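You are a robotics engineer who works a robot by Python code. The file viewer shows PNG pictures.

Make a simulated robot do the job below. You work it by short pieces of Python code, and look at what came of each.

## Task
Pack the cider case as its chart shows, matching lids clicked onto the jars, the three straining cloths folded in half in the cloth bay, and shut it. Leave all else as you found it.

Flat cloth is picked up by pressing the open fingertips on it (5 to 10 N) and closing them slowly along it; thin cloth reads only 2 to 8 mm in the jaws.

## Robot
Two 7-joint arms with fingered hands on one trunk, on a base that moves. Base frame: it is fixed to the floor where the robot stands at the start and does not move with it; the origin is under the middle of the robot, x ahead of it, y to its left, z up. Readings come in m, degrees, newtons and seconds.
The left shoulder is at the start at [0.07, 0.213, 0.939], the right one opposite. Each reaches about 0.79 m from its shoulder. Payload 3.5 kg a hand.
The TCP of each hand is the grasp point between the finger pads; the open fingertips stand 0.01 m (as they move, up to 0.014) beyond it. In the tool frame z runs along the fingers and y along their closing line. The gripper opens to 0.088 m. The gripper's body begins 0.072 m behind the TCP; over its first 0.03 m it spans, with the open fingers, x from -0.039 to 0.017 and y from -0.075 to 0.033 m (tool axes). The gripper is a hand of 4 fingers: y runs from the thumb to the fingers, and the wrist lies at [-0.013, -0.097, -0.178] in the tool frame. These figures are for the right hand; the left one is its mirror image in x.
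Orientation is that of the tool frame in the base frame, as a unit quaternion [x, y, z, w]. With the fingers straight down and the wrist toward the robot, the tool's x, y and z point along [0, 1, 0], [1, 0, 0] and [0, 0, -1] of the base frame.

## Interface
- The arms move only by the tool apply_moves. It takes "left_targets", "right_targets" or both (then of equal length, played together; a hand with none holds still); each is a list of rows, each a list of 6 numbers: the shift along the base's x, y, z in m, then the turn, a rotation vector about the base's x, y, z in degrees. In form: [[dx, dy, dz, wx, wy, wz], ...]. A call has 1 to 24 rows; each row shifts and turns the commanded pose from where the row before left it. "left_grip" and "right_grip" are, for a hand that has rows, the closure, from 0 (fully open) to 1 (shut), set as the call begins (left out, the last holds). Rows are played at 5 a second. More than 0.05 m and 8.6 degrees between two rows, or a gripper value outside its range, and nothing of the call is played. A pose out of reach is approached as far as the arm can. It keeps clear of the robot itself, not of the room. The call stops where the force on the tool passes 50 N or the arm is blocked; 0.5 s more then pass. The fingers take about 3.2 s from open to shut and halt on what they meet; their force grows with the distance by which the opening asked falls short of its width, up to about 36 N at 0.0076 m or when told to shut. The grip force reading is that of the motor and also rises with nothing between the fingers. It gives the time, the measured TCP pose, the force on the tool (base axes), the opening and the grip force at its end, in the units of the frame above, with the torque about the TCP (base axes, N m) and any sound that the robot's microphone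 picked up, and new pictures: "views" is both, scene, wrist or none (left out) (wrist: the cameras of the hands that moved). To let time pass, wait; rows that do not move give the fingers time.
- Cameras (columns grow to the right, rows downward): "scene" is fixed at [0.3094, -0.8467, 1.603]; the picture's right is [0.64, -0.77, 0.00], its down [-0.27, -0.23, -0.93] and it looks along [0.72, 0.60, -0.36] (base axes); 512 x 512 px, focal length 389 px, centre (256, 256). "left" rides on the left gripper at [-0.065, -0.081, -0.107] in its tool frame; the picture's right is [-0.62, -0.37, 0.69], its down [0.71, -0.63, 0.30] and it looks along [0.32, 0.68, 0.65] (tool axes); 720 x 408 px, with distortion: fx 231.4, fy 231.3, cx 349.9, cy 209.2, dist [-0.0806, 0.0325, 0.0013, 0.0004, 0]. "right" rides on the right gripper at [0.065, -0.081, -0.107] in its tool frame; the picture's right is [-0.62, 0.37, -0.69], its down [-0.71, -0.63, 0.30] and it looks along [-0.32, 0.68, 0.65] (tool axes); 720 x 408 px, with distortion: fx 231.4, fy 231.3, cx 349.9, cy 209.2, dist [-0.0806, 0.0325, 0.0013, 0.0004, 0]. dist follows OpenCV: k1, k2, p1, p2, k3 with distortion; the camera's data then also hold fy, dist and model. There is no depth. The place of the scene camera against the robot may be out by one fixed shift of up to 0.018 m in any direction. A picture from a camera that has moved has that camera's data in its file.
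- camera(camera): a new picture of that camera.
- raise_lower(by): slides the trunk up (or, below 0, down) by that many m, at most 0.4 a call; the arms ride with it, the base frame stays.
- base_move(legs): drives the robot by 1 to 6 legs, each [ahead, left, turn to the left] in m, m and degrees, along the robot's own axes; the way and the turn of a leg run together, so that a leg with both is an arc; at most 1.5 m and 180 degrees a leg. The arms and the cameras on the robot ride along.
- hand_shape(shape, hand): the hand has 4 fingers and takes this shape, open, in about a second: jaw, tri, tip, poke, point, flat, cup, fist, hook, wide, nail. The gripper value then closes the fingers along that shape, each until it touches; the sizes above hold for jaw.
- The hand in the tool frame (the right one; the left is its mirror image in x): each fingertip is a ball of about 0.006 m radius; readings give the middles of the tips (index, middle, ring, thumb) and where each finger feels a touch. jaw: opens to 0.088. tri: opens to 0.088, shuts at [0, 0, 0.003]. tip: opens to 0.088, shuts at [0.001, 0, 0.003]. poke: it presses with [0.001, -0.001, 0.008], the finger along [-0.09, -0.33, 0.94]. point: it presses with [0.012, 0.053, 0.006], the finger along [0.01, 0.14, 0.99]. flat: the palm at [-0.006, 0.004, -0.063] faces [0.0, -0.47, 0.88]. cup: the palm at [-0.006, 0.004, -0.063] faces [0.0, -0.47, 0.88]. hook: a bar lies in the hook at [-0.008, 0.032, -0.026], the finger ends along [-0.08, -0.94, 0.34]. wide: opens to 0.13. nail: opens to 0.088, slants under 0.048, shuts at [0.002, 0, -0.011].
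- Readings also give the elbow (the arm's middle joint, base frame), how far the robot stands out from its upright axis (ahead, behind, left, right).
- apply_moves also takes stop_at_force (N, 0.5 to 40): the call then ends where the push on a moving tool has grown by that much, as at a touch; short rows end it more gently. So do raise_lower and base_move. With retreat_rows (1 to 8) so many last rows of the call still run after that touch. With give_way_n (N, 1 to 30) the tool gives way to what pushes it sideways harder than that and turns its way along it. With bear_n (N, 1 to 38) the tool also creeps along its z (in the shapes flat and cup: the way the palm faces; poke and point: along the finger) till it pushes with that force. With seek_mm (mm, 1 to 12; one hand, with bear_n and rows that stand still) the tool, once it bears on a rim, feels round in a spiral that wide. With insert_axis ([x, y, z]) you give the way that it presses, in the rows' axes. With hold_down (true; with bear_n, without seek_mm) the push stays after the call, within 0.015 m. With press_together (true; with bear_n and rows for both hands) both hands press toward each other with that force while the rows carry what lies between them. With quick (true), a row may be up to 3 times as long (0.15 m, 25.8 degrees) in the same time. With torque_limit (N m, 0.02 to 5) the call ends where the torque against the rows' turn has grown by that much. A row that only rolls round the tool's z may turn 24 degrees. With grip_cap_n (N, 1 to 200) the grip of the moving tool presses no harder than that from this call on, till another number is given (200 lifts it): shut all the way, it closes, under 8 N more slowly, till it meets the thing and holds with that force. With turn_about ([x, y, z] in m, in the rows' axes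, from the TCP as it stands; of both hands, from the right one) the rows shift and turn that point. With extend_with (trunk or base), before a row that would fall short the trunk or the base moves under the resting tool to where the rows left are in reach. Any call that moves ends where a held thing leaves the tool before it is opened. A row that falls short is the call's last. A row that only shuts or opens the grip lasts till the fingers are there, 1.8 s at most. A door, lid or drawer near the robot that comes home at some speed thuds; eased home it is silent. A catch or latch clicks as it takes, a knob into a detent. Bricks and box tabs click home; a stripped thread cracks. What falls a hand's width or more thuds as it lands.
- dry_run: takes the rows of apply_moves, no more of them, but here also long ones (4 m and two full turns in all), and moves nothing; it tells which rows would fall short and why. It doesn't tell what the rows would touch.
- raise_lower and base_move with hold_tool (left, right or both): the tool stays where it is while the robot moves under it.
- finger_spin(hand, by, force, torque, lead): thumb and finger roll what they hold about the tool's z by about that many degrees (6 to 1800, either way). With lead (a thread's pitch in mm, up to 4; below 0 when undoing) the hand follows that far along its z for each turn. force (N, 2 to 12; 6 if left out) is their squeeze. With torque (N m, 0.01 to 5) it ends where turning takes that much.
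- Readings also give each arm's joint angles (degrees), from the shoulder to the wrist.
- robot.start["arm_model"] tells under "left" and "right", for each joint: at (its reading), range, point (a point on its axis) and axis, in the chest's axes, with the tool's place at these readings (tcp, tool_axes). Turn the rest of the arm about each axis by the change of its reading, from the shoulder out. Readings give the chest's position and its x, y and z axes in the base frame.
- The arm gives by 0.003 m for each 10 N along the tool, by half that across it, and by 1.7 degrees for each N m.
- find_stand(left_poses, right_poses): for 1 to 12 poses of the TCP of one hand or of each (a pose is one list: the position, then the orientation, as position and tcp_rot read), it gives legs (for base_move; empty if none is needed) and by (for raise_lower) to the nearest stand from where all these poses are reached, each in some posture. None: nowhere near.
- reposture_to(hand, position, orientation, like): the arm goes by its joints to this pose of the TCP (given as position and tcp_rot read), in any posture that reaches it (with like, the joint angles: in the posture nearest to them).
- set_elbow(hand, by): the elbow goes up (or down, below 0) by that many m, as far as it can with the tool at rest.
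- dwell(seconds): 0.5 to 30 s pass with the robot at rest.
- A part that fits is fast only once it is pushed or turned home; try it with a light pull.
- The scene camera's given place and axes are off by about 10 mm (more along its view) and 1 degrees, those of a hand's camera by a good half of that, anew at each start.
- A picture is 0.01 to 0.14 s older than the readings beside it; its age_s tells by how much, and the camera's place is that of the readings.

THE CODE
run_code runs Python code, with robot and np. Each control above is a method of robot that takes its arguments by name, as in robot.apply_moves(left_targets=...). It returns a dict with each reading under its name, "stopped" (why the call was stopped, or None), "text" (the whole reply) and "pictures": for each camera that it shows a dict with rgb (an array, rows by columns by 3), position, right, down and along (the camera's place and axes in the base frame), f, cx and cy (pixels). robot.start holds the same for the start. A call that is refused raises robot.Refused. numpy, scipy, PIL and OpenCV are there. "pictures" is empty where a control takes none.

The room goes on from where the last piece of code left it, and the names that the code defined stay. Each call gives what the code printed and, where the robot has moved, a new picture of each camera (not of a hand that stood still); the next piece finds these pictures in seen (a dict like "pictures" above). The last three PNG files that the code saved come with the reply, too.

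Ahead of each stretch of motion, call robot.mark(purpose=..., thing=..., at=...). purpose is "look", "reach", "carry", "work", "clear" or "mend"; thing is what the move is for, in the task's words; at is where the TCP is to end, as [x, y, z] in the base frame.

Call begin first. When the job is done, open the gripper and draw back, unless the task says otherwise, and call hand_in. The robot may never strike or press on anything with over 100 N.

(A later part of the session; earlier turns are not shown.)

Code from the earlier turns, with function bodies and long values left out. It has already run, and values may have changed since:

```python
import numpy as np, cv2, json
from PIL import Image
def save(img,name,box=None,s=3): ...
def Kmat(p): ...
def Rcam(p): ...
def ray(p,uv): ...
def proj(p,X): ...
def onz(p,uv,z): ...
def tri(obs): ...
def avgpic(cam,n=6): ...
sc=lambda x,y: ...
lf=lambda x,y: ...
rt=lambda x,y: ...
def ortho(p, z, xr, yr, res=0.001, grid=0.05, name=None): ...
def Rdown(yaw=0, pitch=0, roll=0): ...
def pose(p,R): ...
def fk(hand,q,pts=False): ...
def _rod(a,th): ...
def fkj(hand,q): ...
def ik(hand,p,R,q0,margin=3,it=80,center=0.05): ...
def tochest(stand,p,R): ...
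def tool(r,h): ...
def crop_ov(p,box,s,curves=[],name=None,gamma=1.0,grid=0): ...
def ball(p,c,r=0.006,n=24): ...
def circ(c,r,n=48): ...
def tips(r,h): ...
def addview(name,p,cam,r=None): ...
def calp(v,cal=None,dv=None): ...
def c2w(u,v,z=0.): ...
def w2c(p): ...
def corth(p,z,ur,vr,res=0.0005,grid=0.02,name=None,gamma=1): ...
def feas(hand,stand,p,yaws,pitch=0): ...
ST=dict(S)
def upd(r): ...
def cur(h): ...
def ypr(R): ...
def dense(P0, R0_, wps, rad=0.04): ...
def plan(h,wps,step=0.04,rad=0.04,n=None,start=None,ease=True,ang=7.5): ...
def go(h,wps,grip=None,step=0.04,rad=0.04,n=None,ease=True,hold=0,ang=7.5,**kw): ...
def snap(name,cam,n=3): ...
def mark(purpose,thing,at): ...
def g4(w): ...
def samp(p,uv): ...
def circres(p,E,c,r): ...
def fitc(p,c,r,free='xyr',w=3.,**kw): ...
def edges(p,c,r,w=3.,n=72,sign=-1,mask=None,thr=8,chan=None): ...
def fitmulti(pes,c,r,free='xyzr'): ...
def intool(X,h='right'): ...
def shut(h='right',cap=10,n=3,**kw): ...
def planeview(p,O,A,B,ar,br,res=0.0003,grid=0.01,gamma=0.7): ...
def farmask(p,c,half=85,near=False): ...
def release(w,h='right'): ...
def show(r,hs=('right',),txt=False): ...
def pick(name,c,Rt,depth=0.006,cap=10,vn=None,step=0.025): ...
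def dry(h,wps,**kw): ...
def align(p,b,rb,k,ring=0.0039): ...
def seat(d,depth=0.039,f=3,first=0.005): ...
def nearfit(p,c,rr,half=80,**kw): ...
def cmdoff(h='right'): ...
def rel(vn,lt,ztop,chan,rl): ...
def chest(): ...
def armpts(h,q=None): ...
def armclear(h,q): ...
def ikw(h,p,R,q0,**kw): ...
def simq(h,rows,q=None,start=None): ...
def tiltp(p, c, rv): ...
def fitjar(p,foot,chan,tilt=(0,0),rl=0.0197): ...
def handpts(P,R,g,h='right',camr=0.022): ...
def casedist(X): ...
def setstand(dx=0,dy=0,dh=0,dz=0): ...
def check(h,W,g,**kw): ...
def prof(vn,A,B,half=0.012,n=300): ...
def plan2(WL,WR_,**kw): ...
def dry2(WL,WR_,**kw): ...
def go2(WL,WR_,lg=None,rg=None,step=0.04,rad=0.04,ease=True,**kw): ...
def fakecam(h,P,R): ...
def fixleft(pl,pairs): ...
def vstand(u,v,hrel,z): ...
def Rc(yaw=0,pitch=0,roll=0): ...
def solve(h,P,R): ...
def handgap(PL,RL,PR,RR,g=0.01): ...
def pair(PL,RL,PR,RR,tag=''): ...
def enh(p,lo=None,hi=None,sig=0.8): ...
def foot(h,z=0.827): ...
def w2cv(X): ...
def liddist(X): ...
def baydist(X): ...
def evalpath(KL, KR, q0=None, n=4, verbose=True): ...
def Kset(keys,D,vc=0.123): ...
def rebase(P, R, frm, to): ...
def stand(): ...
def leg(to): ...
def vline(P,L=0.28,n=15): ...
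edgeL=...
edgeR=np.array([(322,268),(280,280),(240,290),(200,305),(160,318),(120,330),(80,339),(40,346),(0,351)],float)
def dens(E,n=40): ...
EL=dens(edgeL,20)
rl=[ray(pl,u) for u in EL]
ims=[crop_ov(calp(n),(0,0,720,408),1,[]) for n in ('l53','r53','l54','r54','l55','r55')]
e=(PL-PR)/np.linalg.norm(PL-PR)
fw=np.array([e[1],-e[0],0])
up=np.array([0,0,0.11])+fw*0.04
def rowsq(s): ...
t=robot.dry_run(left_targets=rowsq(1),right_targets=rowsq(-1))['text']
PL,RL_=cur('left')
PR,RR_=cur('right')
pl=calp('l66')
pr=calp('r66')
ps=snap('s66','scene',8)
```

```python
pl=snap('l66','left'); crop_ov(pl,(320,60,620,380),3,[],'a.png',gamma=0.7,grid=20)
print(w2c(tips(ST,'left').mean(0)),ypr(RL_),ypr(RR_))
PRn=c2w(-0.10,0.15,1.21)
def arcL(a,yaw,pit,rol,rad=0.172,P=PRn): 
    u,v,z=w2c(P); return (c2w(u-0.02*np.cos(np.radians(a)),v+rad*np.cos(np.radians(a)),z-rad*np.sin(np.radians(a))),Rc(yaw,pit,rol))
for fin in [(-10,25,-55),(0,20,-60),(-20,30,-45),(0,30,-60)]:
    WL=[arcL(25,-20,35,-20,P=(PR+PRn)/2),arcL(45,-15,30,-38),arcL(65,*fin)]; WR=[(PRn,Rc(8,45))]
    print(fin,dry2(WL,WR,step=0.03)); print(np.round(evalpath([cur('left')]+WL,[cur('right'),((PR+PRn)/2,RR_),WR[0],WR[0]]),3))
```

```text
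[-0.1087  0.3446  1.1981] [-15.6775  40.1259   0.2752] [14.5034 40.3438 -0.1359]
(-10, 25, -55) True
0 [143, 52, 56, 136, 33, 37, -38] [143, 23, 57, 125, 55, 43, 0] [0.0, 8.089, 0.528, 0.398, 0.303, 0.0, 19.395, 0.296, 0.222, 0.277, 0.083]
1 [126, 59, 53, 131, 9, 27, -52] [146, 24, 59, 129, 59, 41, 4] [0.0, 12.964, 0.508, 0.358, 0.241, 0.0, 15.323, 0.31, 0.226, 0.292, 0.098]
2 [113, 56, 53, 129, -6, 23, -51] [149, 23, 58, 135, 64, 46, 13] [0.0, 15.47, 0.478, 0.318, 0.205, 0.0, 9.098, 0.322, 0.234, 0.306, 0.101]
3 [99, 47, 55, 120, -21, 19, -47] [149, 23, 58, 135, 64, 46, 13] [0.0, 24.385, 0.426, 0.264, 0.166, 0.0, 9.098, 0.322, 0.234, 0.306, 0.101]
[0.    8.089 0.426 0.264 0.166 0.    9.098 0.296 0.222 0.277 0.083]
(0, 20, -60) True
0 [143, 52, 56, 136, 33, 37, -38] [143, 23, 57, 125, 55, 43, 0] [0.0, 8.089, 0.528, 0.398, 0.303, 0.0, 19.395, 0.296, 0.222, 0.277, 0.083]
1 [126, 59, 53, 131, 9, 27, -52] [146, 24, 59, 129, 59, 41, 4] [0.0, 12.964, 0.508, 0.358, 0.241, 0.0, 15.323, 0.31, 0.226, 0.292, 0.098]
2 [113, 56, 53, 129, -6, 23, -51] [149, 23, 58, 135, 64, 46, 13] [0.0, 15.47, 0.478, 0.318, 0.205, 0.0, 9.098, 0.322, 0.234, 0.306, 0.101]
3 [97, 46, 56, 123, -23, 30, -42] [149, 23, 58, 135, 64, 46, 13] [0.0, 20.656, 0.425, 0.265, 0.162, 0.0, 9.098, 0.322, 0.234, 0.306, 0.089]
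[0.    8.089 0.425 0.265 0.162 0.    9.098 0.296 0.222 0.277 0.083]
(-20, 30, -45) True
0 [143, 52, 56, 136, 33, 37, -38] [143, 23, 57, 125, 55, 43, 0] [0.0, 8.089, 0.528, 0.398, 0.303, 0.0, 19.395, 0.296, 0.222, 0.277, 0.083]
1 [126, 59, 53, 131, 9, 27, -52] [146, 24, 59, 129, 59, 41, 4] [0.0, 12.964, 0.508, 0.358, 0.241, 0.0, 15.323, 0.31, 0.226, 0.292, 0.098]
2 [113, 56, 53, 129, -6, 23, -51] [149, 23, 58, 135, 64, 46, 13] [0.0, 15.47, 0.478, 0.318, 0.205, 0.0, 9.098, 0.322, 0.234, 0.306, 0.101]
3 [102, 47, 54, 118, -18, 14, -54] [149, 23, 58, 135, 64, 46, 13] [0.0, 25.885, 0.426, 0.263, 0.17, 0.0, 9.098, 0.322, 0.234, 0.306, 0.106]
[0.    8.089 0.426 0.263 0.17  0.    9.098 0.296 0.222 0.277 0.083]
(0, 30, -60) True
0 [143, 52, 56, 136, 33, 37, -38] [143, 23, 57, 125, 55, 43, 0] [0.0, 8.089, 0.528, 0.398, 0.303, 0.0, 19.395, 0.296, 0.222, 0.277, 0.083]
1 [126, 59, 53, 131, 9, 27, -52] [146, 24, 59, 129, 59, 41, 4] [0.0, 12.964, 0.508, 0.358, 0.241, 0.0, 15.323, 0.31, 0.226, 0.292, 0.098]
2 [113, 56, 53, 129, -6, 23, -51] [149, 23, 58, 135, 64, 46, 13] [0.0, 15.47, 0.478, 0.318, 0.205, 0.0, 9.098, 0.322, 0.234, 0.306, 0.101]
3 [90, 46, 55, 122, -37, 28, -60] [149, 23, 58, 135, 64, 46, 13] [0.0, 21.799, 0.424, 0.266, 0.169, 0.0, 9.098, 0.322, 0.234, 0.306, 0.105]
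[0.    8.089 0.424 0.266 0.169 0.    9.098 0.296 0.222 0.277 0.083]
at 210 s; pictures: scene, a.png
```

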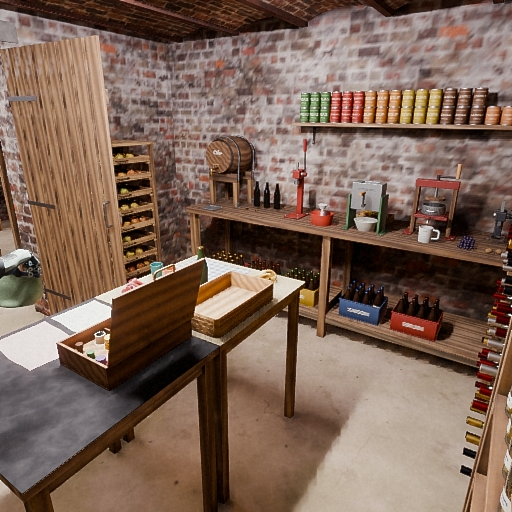

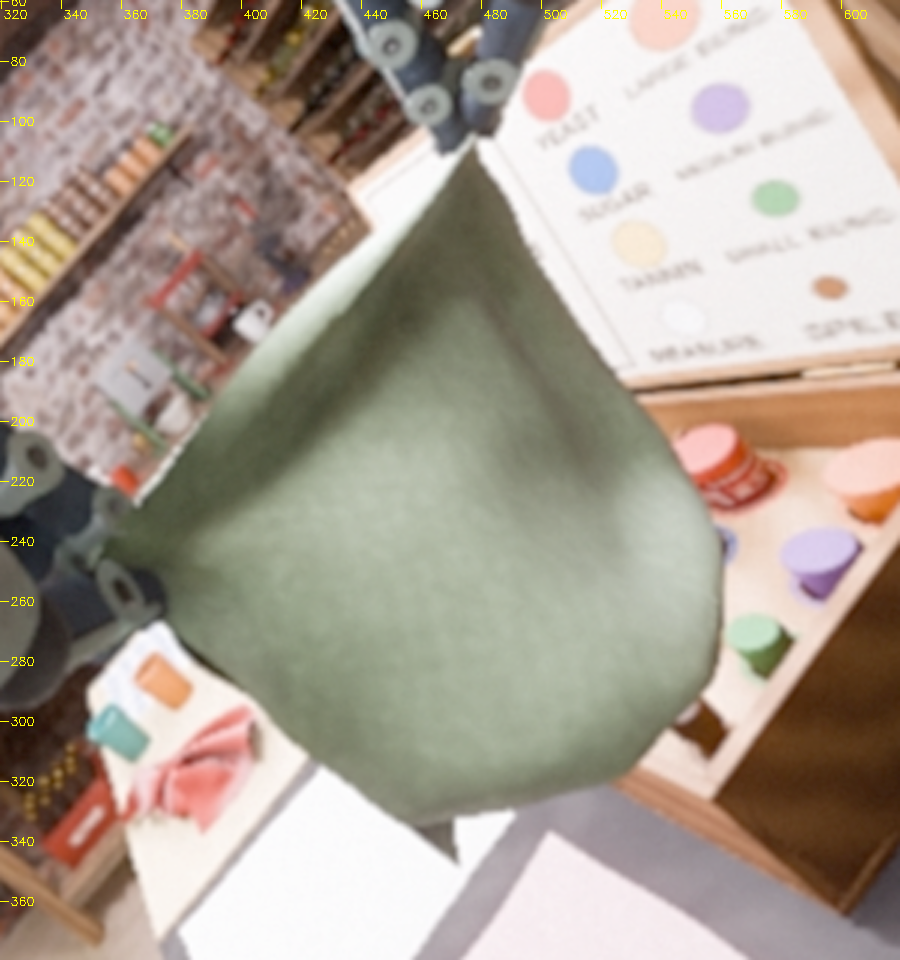

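```python
WL=[arcL(25,-20,35,-20,P=(PR+PRn)/2),arcL(45,-15,30,-38),arcL(65,-10,25,-55)]; WR=[(PRn,Rc(8,45))]
a,b=plan2(WL,WR,step=0.03); d=[np.linalg.norm(PL+np.array(a)[:i+1,:3].sum(0)-PR-np.array(b)[:i+1,:3].sum(0)) for i in range(len(a))]; print(np.round(d,3))
assert max(d)<0.182
mark('mend','green straining cloth',WL[-1][0])
r=go2(WL,WR,step=0.03); show(r,('left','right'))
import time
def settle(t=1.5): time.sleep(t)
settle()
pl=snap('l67','left'); pr=snap('r67','right'); ps=snap('s67','scene'); crop_ov(ps,(0,220,120,400),5,[],'a.png',gamma=0.7)
```

```text
[0.176 0.171 0.169 0.167 0.166 0.166 0.169 0.172]
t 212.7 stopped: None | {}
  left [0.6324 0.3005 1.0523] ypr [ -3.5  24.8 -54.9] F [2.7, -0.4, -0.3] M [0.02, 0.07, -0.23] gap 0.0 gf 25.0 q [98.3, 47.2, 55.0, 120.0, -21.1, 19.0, -47.6] {}
  right [0.6512 0.2262 1.2086] ypr [14.7 44.7  0. ] F [0.0, -0.1, 0.2] M [-0.02, 0.04, 0.01] gap 0.0 gf 25.3 q [149.6, 23.2, 57.7, 135.6, 63.6, 46.1, 13.2] {}
at 213 s; pictures: scene, right, left, a.png
```

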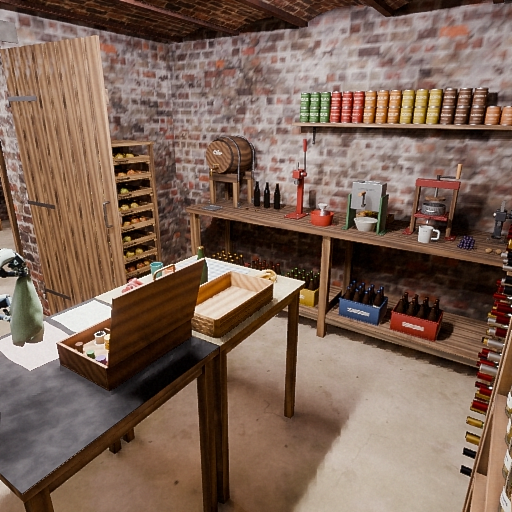

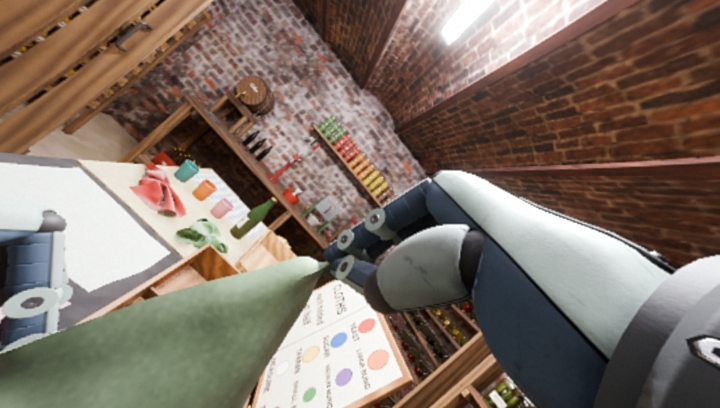

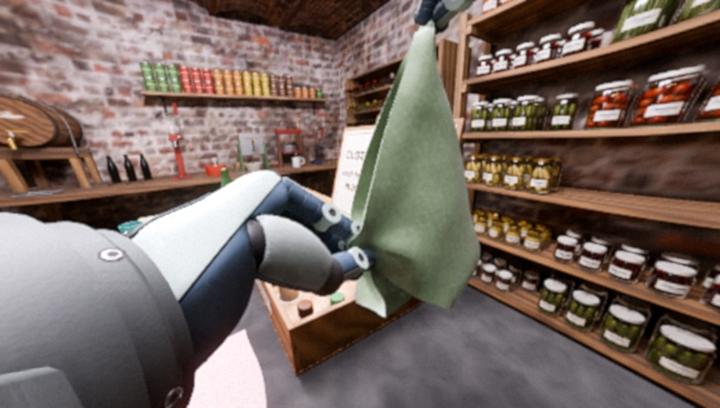

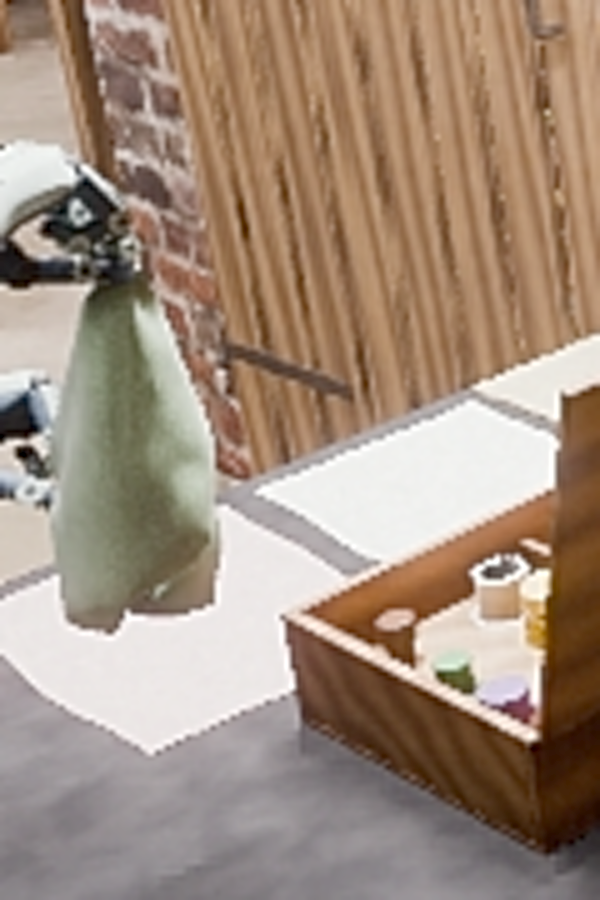

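```python
r=release(0.04,'left'); show(r,('left',))
settle(2.0)
pl=snap('l68','left'); pr=snap('r68','right'); ps=snap('s68','scene'); crop_ov(ps,(0,220,120,400),5,[],'a.png',gamma=0.7)
crop_ov(pl,(280,0,560,408),2.6,[],'b.png',gamma=0.8,grid=20)
```

```text
t 215.3 stopped: None | {}
  left [0.6313 0.3011 1.0523] ypr [ -3.5  24.8 -54.9] F [2.7, -0.1, -0.1] M [0.01, 0.09, -0.25] gap 0.0398 gf 0.1 q [98.4, 47.5, 55.0, 120.3, -21.1, 19.0, -47.7] {'left_mean force': [2.65, -0.3, -0.19]}
at 219 s; pictures: scene, left, a.png, b.png
```

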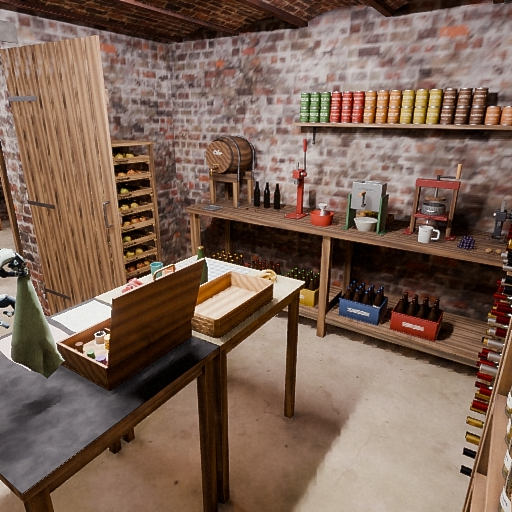

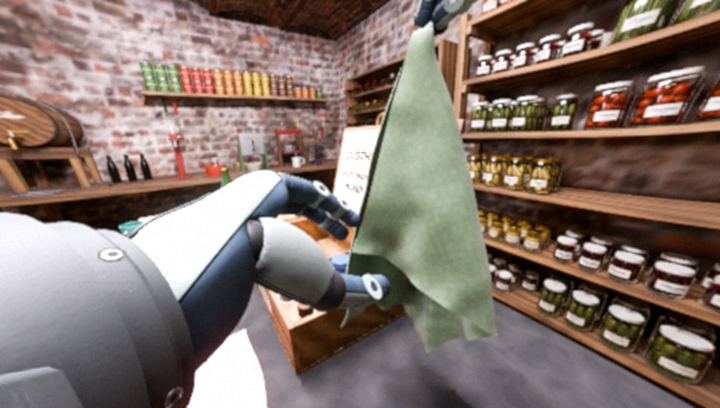

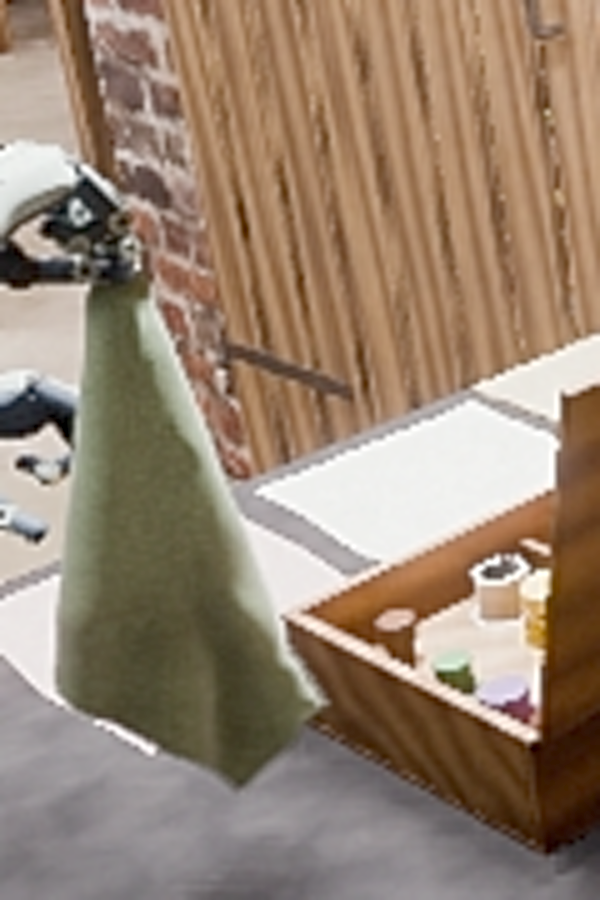

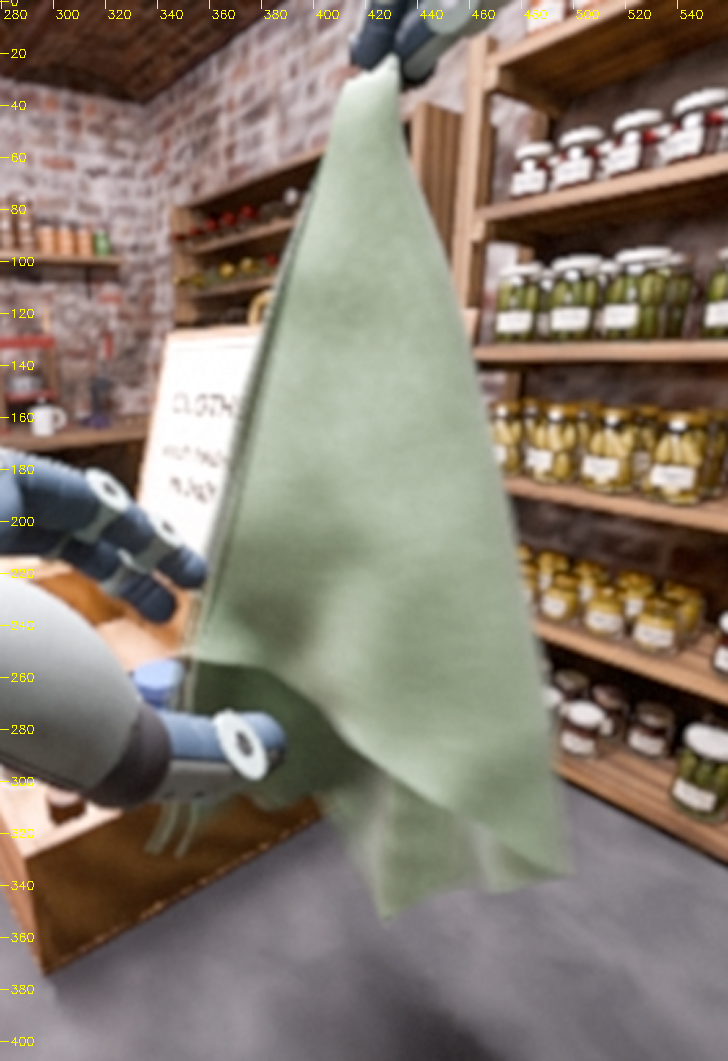

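```python
settle(2.4)
pl=snap('l68','left',2); pr=snap('r68','right',2); ps=snap('s68','scene',2)
T_=tips(ST,'left'); cv_=[(T_[[0,1,3]],(255,0,0)),(cur('left')[0][None],(0,0,255))]
crop_ov(pl,(300,160,520,370),4,cv_,'a.png',gamma=0.8,grid=20); crop_ov(pr,(0,150,360,408),3,cv_,'b.png',gamma=0.8,grid=20); crop_ov(ps,(0,260,80,390),7,cv_,'c.png',gamma=0.7,grid=10)
print(proj(pr,T_),proj(pl,T_))
```

```text
[[ 101.3241  323.9514]
 [  87.1407  322.364 ]
 [-143.7685  296.0185]
 [-251.0852  506.5585]] [[350.3676 219.6996]
 [339.2715 232.5988]
 [275.6102 270.2391]
 [378.2943 289.0964]]
at 220 s; pictures: a.png, b.png, c.png
```

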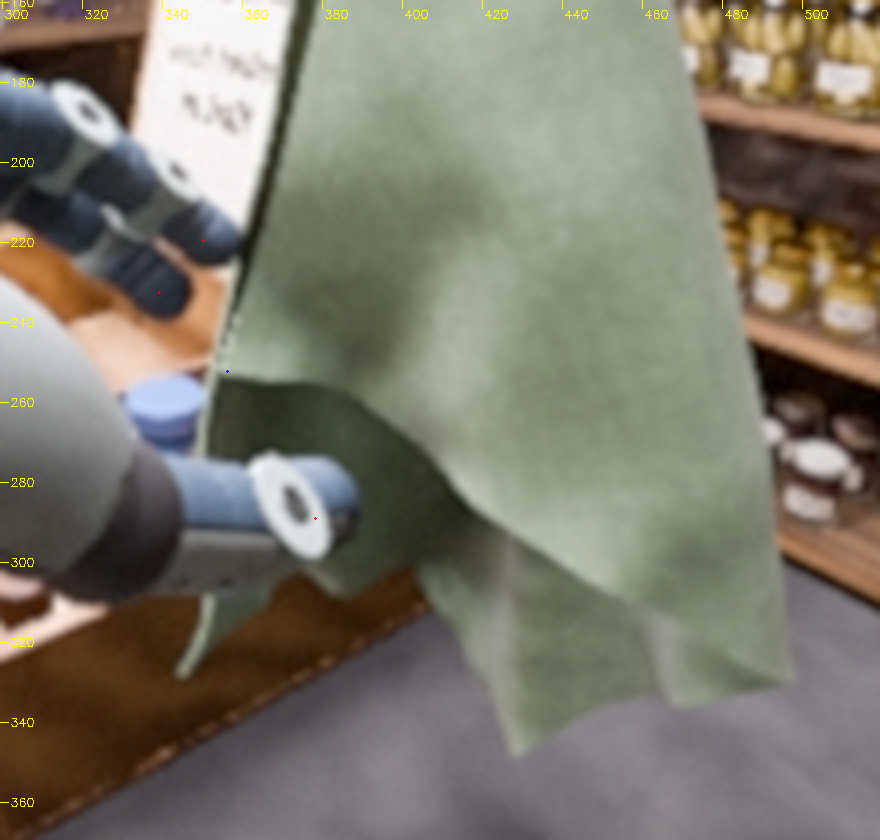

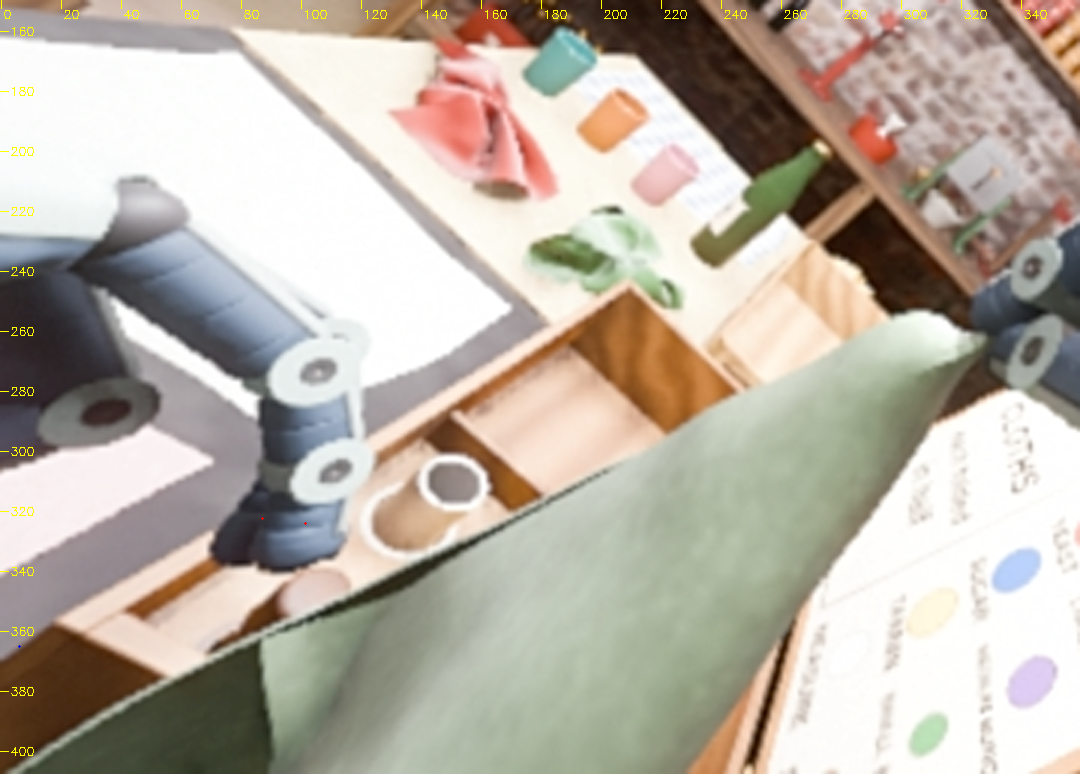

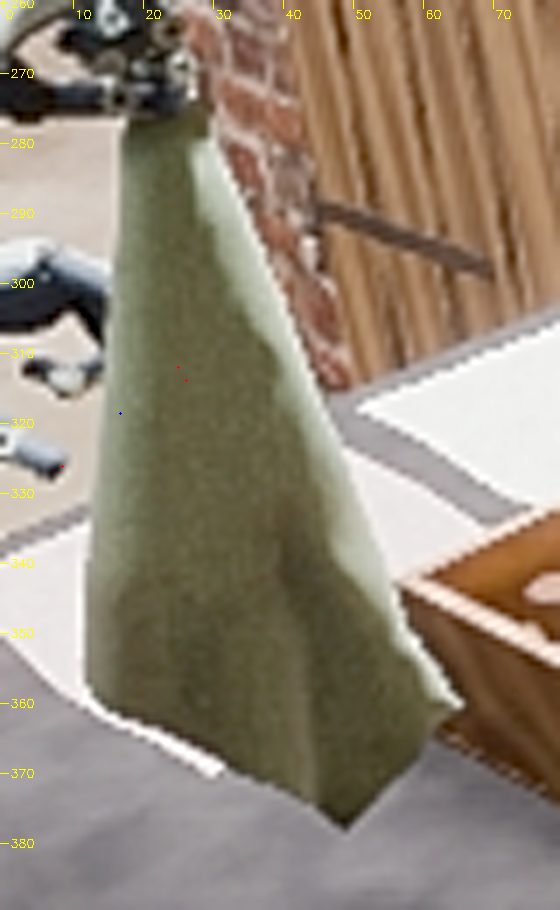

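```python
PR,_=cur('right'); PL,_=cur('left')
def pc(X): return np.round(w2c(X),3)
A_,res=tri([(pl,(354,253)),(pr,(87,363))]); print('A',pc(A_),res,np.linalg.norm(A_-PR))
for nm,a,b in (('B',(344,328),(64,360.5)),('C',(429,348),(49,378)),('foldnear',(498,330),(12.5,358))):
    X,res=tri([(pl,a),(ps,b)]); print(nm,pc(X),res,np.linalg.norm(X-PR))
print(pc(PR),pc(PL),[pc(t) for t in T_])
def match(pa,Ea,pb,Eb):
    EL=dens(np.array(Eb,float),30); rl=[ray(pb,u) for u in EL]
    for uv in Ea:
        o,v=ray(pa,uv); ds=[abs((o2-o)@np.cross(v,v2))/np.linalg.norm(np.cross(v,v2)) for o2,v2 in rl]; i=int(np.argmin(ds))
        X,res=tri([(pa,uv),(pb,EL[i])]); print(uv,EL[i].round(),pc(X),round(ds[i],4))
print('long edge'); match(pr,[(200,306),(150,331),(120,346),(87,362),(50,381),(5,405)],pl,[(400,70),(385,120),(372,160),(364,200),(356,235),(350,262),(348,275)])
print('flap bottom edge'); match(pr,[(87,366),(88,380),(90,395),(91,407)],pl,[(354,253),(370,254),(385,257),(398,266),(410,278),(425,292)])
crop_ov(pl,(335,200,415,290),10,[],'a.png',gamma=0.8,grid=10); crop_ov(pr,(60,300,200,408),7,[],'b.png',gamma=0.8,grid=10)
```

```text
A [-0.077  0.202  1.03 ] [[1.7, 1.2], [2.1, -3.4]] 0.189226203746467
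B [-0.016  0.182  0.881] [[2.6, 5.1], [1.3, -2.1]] 0.3403512729159853
C [-0.101  0.122  0.89 ] [[1.5, 2.3], [0.7, -0.8]] 0.32058108338363517
foldnear [-0.172  0.144  0.988] [[1.9, 2.2], [0.6, -0.5]] 0.23289704741391404
[-0.1    0.146  1.209] [-0.11   0.223  1.052] [array([-0.089,  0.213,  1.067]), array([-0.084,  0.22 ,  1.057]), array([-0.11 ,  0.275,  1.058]), array([-0.134,  0.225,  1.039])]
long edge
(200, 306) [371. 163.] [-0.072  0.179  1.103] 0.0001
(150, 331) [361. 213.] [-0.069  0.19   1.062] 0.0001
(120, 346) [355. 240.] [-0.067  0.196  1.037] 0.0002
(87, 362) [349. 265.] [-0.066  0.202  1.014] 0.0001
(50, 381) [348. 275.] [-0.076  0.208  1.011] 0.0048
(5, 405) [348. 275.] [-0.091  0.213  1.018] 0.012
flap bottom edge
(87, 366) [361. 253.] [-0.081  0.199  1.032] 0.0001
(88, 380) [372. 254.] [-0.085  0.192  1.03 ] 0.0001
(90, 395) [381. 256.] [-0.088  0.184  1.027] 0.0002
(91, 407) [387. 258.] [-0.089  0.178  1.023] 0.0
at 220 s; pictures: a.png, b.png
```

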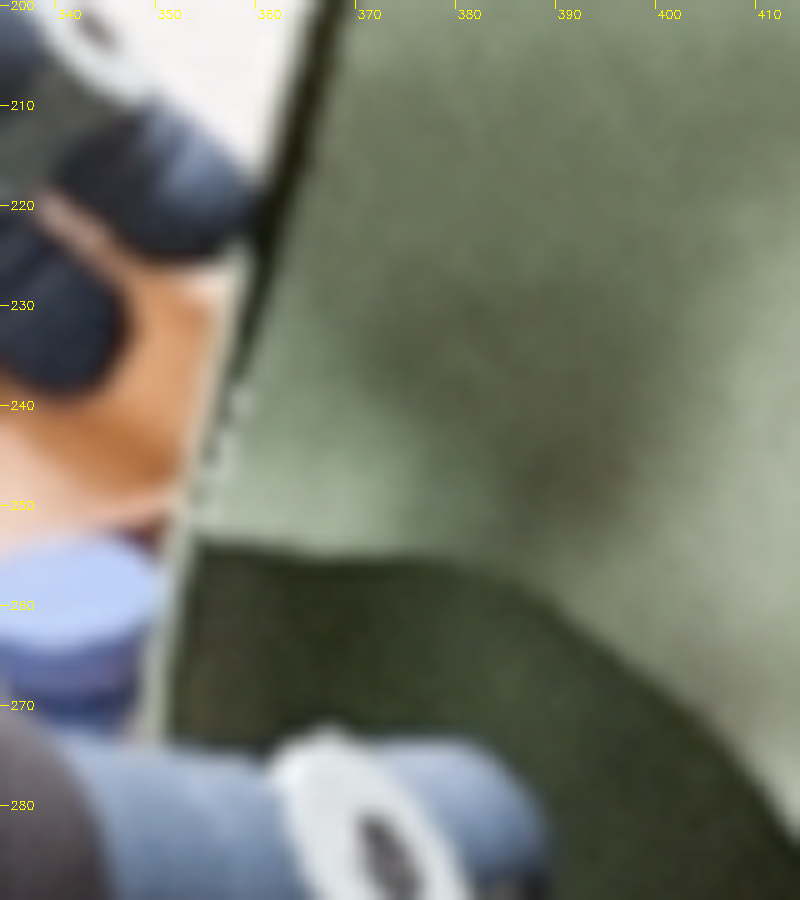

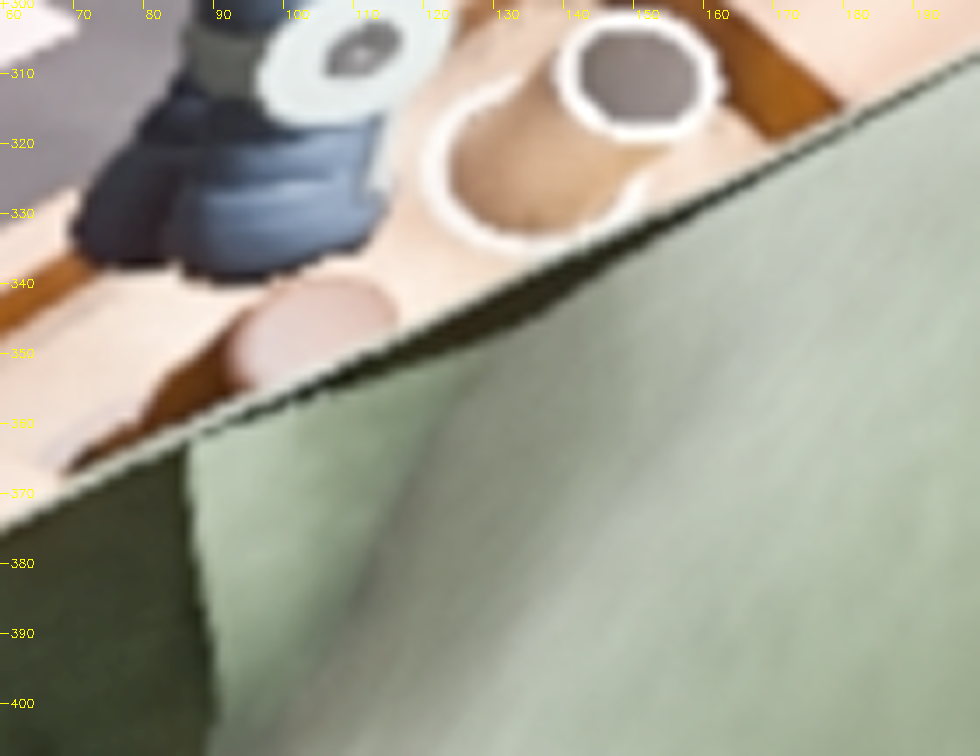

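```python
RS=Rc(0,0,-88)
W=[(c2w(-0.104,0.226,1.004),Rc(-3,8,-78)),(c2w(-0.101,0.182,1.002),RS)]
ok=dry('left',W,step=0.02,rad=0.015); print(ok)
if ok:
    mark('mend','green straining cloth',W[-1][0])
    r=go('left',W,step=0.02,rad=0.015); show(r,('left',))
    settle(2.0)
    pl=snap('l69','left',2); pr=snap('r69','right',2); ps=snap('s69','scene',2)
    T_=tips(ST,'left'); cv_=[(T_[[0,1,3]],(255,0,0)),(cur('left')[0][None],(0,0,255))]
    crop_ov(pl,(280,130,500,340),4,cv_,'a.png',gamma=0.8,grid=20); crop_ov(pr,(0,250,260,408),4,cv_,'b.png',gamma=0.8,grid=20); print([pc(t) for t in T_])
```

```text
True
t 222.2 stopped: None | {}
  left [0.6447 0.2607 1.0018] ypr [  7.    0.  -87.9] F [4.6, -0.2, -0.4] M [-0.02, -0.02, -0.45] gap 0.0398 gf 0.0 q [75.9, 36.8, 60.1, 105.2, -38.2, 12.8, -21.9] {}
[array([-0.075,  0.178,  1.008]), array([-0.076,  0.179,  0.995]), array([-0.107,  0.229,  0.982]), array([-0.129,  0.178,  1.002])]
at 225 s; pictures: scene, left, a.png, b.png
```

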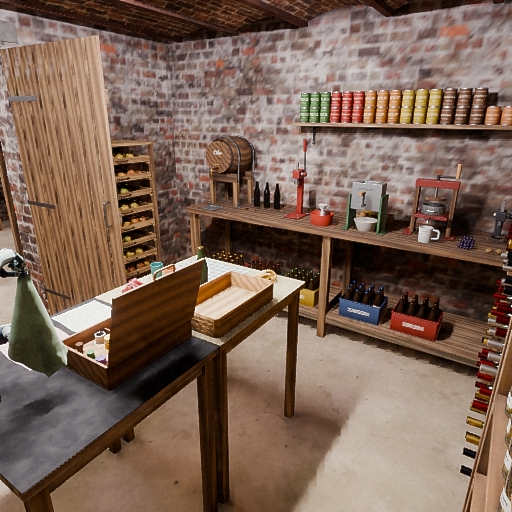

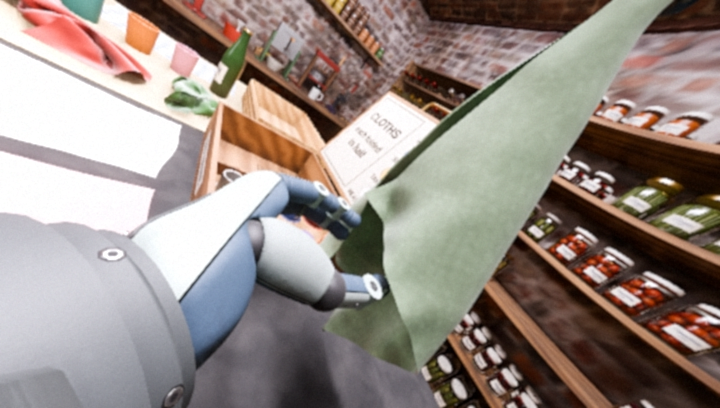

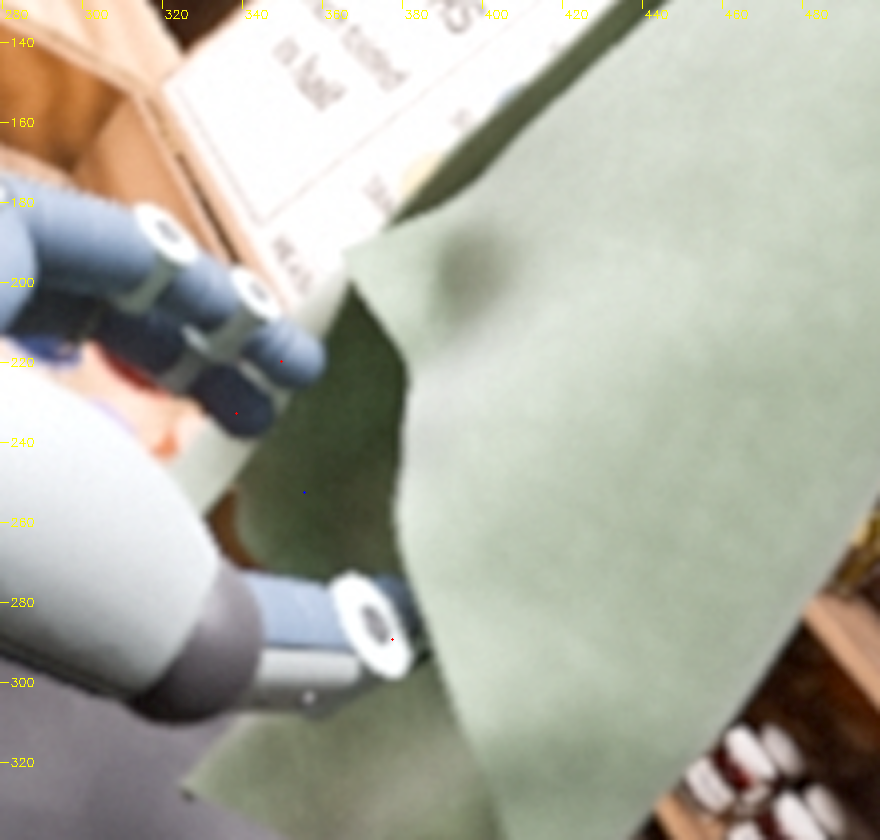

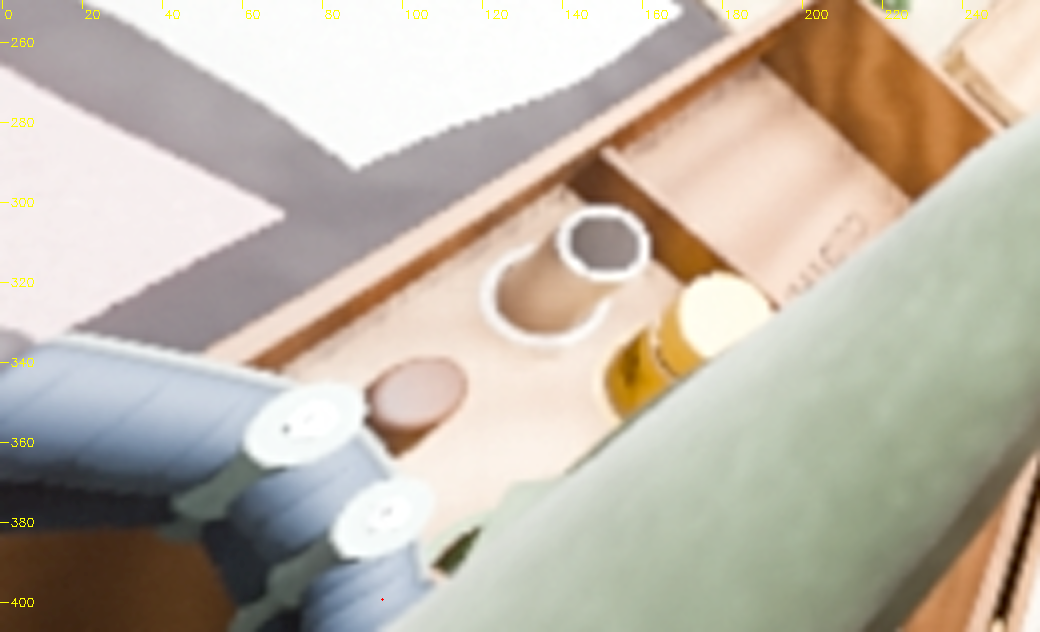

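```python
A_,res=tri([(pl,(365.5,193)),(pr,(127,370))]); print('A',pc(A_),res,np.linalg.norm(A_-PR))
for uv in [(365.5,193),(381,220),(378,255),(386,290),(400,320),(414,370),(323,327)]:
    o,v=ray(pl,uv); print(uv,[(pc(o+v*t).tolist(),round(float(np.linalg.norm(o+v*t-PR)),3)) for t in (0.11,0.13,0.15,0.17,0.19)])
crop_ov(ps,(0,260,80,390),7,cv_+[(A_[None],(255,255,0))],'a.png',gamma=0.7,grid=10)
crop_ov(pr,(80,330,200,408),8,cv_,'b.png',gamma=1.3,grid=10)
crop_ov(pl,(310,150,420,260),8,cv_,'c.png',gamma=1.0,grid=10)
```

```text
A [-0.07   0.179  1.03 ] [[0.1, 0.3], [0.2, -0.4]] 0.1841884127586301
(365.5, 193) [([-0.108, 0.215, 1.044], 0.179), ([-0.094, 0.202, 1.039], 0.179), ([-0.08, 0.188, 1.034], 0.181), ([-0.066, 0.175, 1.029], 0.186), ([-0.052, 0.161, 1.024], 0.192)]
(381, 220) [([-0.119, 0.207, 1.039], 0.181), ([-0.107, 0.192, 1.033], 0.182), ([-0.095, 0.177, 1.028], 0.184), ([-0.083, 0.162, 1.022], 0.189), ([-0.071, 0.147, 1.016], 0.196)]
(378, 255) [([-0.13, 0.204, 1.027], 0.193), ([-0.12, 0.189, 1.019], 0.196), ([-0.11, 0.174, 1.011], 0.2), ([-0.1, 0.158, 1.003], 0.206), ([-0.09, 0.143, 0.995], 0.214)]
(386, 290) [([-0.143, 0.201, 1.02], 0.202), ([-0.136, 0.185, 1.011], 0.206), ([-0.128, 0.169, 1.001], 0.211), ([-0.121, 0.153, 0.992], 0.219), ([-0.113, 0.137, 0.982], 0.227)]
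(400, 320) [([-0.156, 0.198, 1.017], 0.207), ([-0.151, 0.181, 1.007], 0.211), ([-0.146, 0.164, 0.997], 0.218), ([-0.141, 0.148, 0.987], 0.226), ([-0.136, 0.131, 0.977], 0.235)]
(414, 370) [([-0.174, 0.197, 1.012], 0.217), ([-0.172, 0.181, 1.001], 0.223), ([-0.17, 0.164, 0.99], 0.231), ([-0.168, 0.147, 0.979], 0.24), ([-0.166, 0.131, 0.968], 0.251)]
(323, 327) [([-0.146, 0.22, 0.995], 0.231), ([-0.139, 0.207, 0.981], 0.239), ([-0.132, 0.195, 0.967], 0.249), ([-0.125, 0.182, 0.953], 0.26), ([-0.118, 0.17, 0.939], 0.272)]
at 225 s; pictures: a.png, b.png, c.png
```

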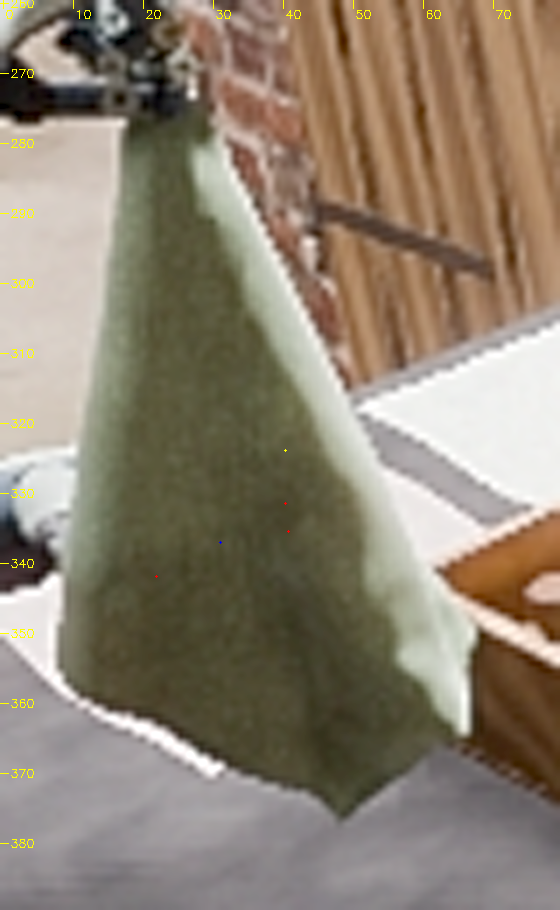

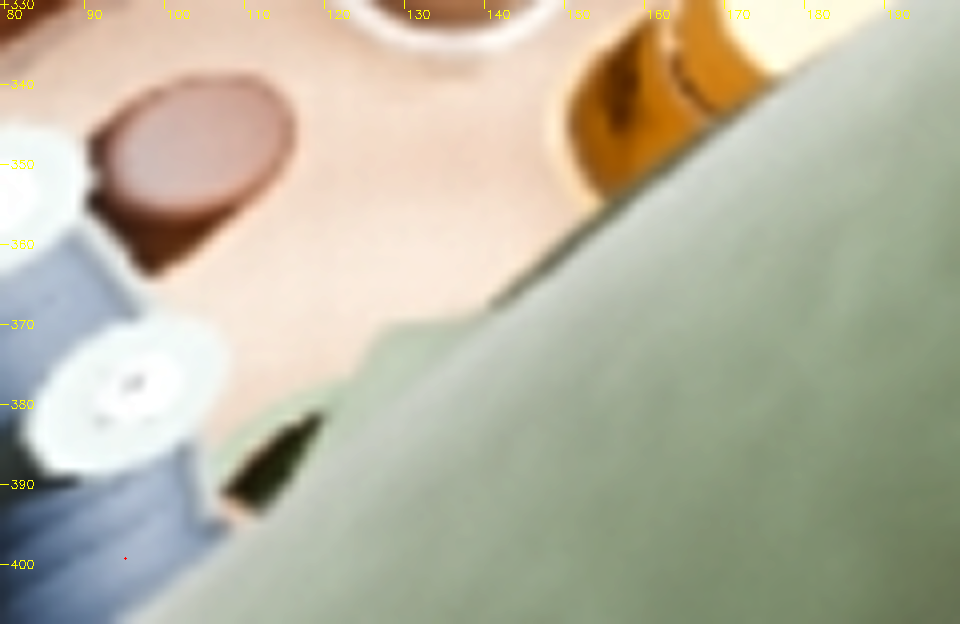

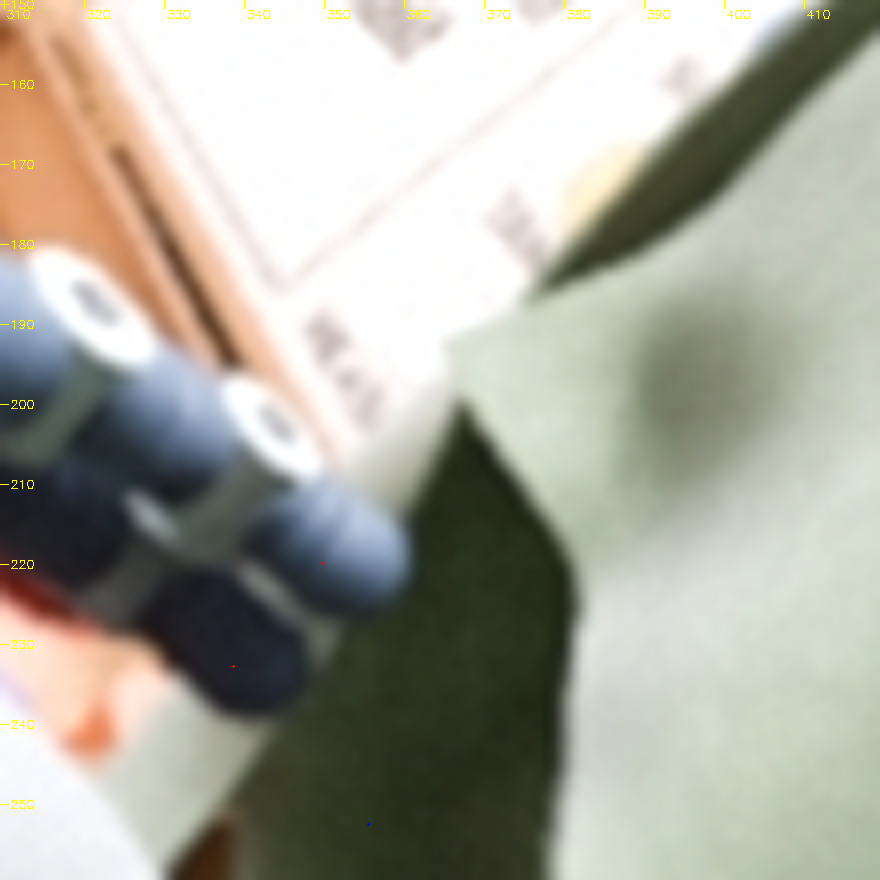

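```python
W=[(c2w(-0.085,0.228,0.985),None),(c2w(-0.068,0.235,0.965),None)]
mark('mend','green straining cloth',W[-1][0])
r=go('left',W,grip=g4(0.055),step=0.02,rad=0.015); show(r,('left',))
settle(2.4)
pl=snap('l70','left',2); pr=snap('r70','right',2); ps=snap('s70','scene',2)
T_=tips(ST,'left'); cv_=[(T_[[0,1,3]],(255,0,0)),(cur('left')[0][None],(0,0,255))]
crop_ov(pl,(280,130,520,350),4,cv_,'a.png',gamma=0.8,grid=20); crop_ov(pr,(0,250,260,408),4,cv_,'b.png',gamma=0.8,grid=20); crop_ov(ps,(0,260,80,390),7,cv_,'c.png',gamma=0.7,grid=10); print([pc(t) for t in T_])
```

```text
t 226.3 stopped: None | {}
  left [0.6719 0.3188 0.9648] ypr [  7.   -0.2 -87.9] F [4.6, -0.6, -0.3] M [-0.01, -0.01, -0.42] gap 0.0546 gf 0.1 q [72.2, 39.9, 60.1, 93.6, -39.1, -0.1, -17.1] {}
[array([-0.035,  0.233,  0.971]), array([-0.035,  0.232,  0.958]), array([-0.073,  0.283,  0.945]), array([-0.102,  0.233,  0.965])]
at 230 s; pictures: scene, left, a.png, b.png, c.png
```

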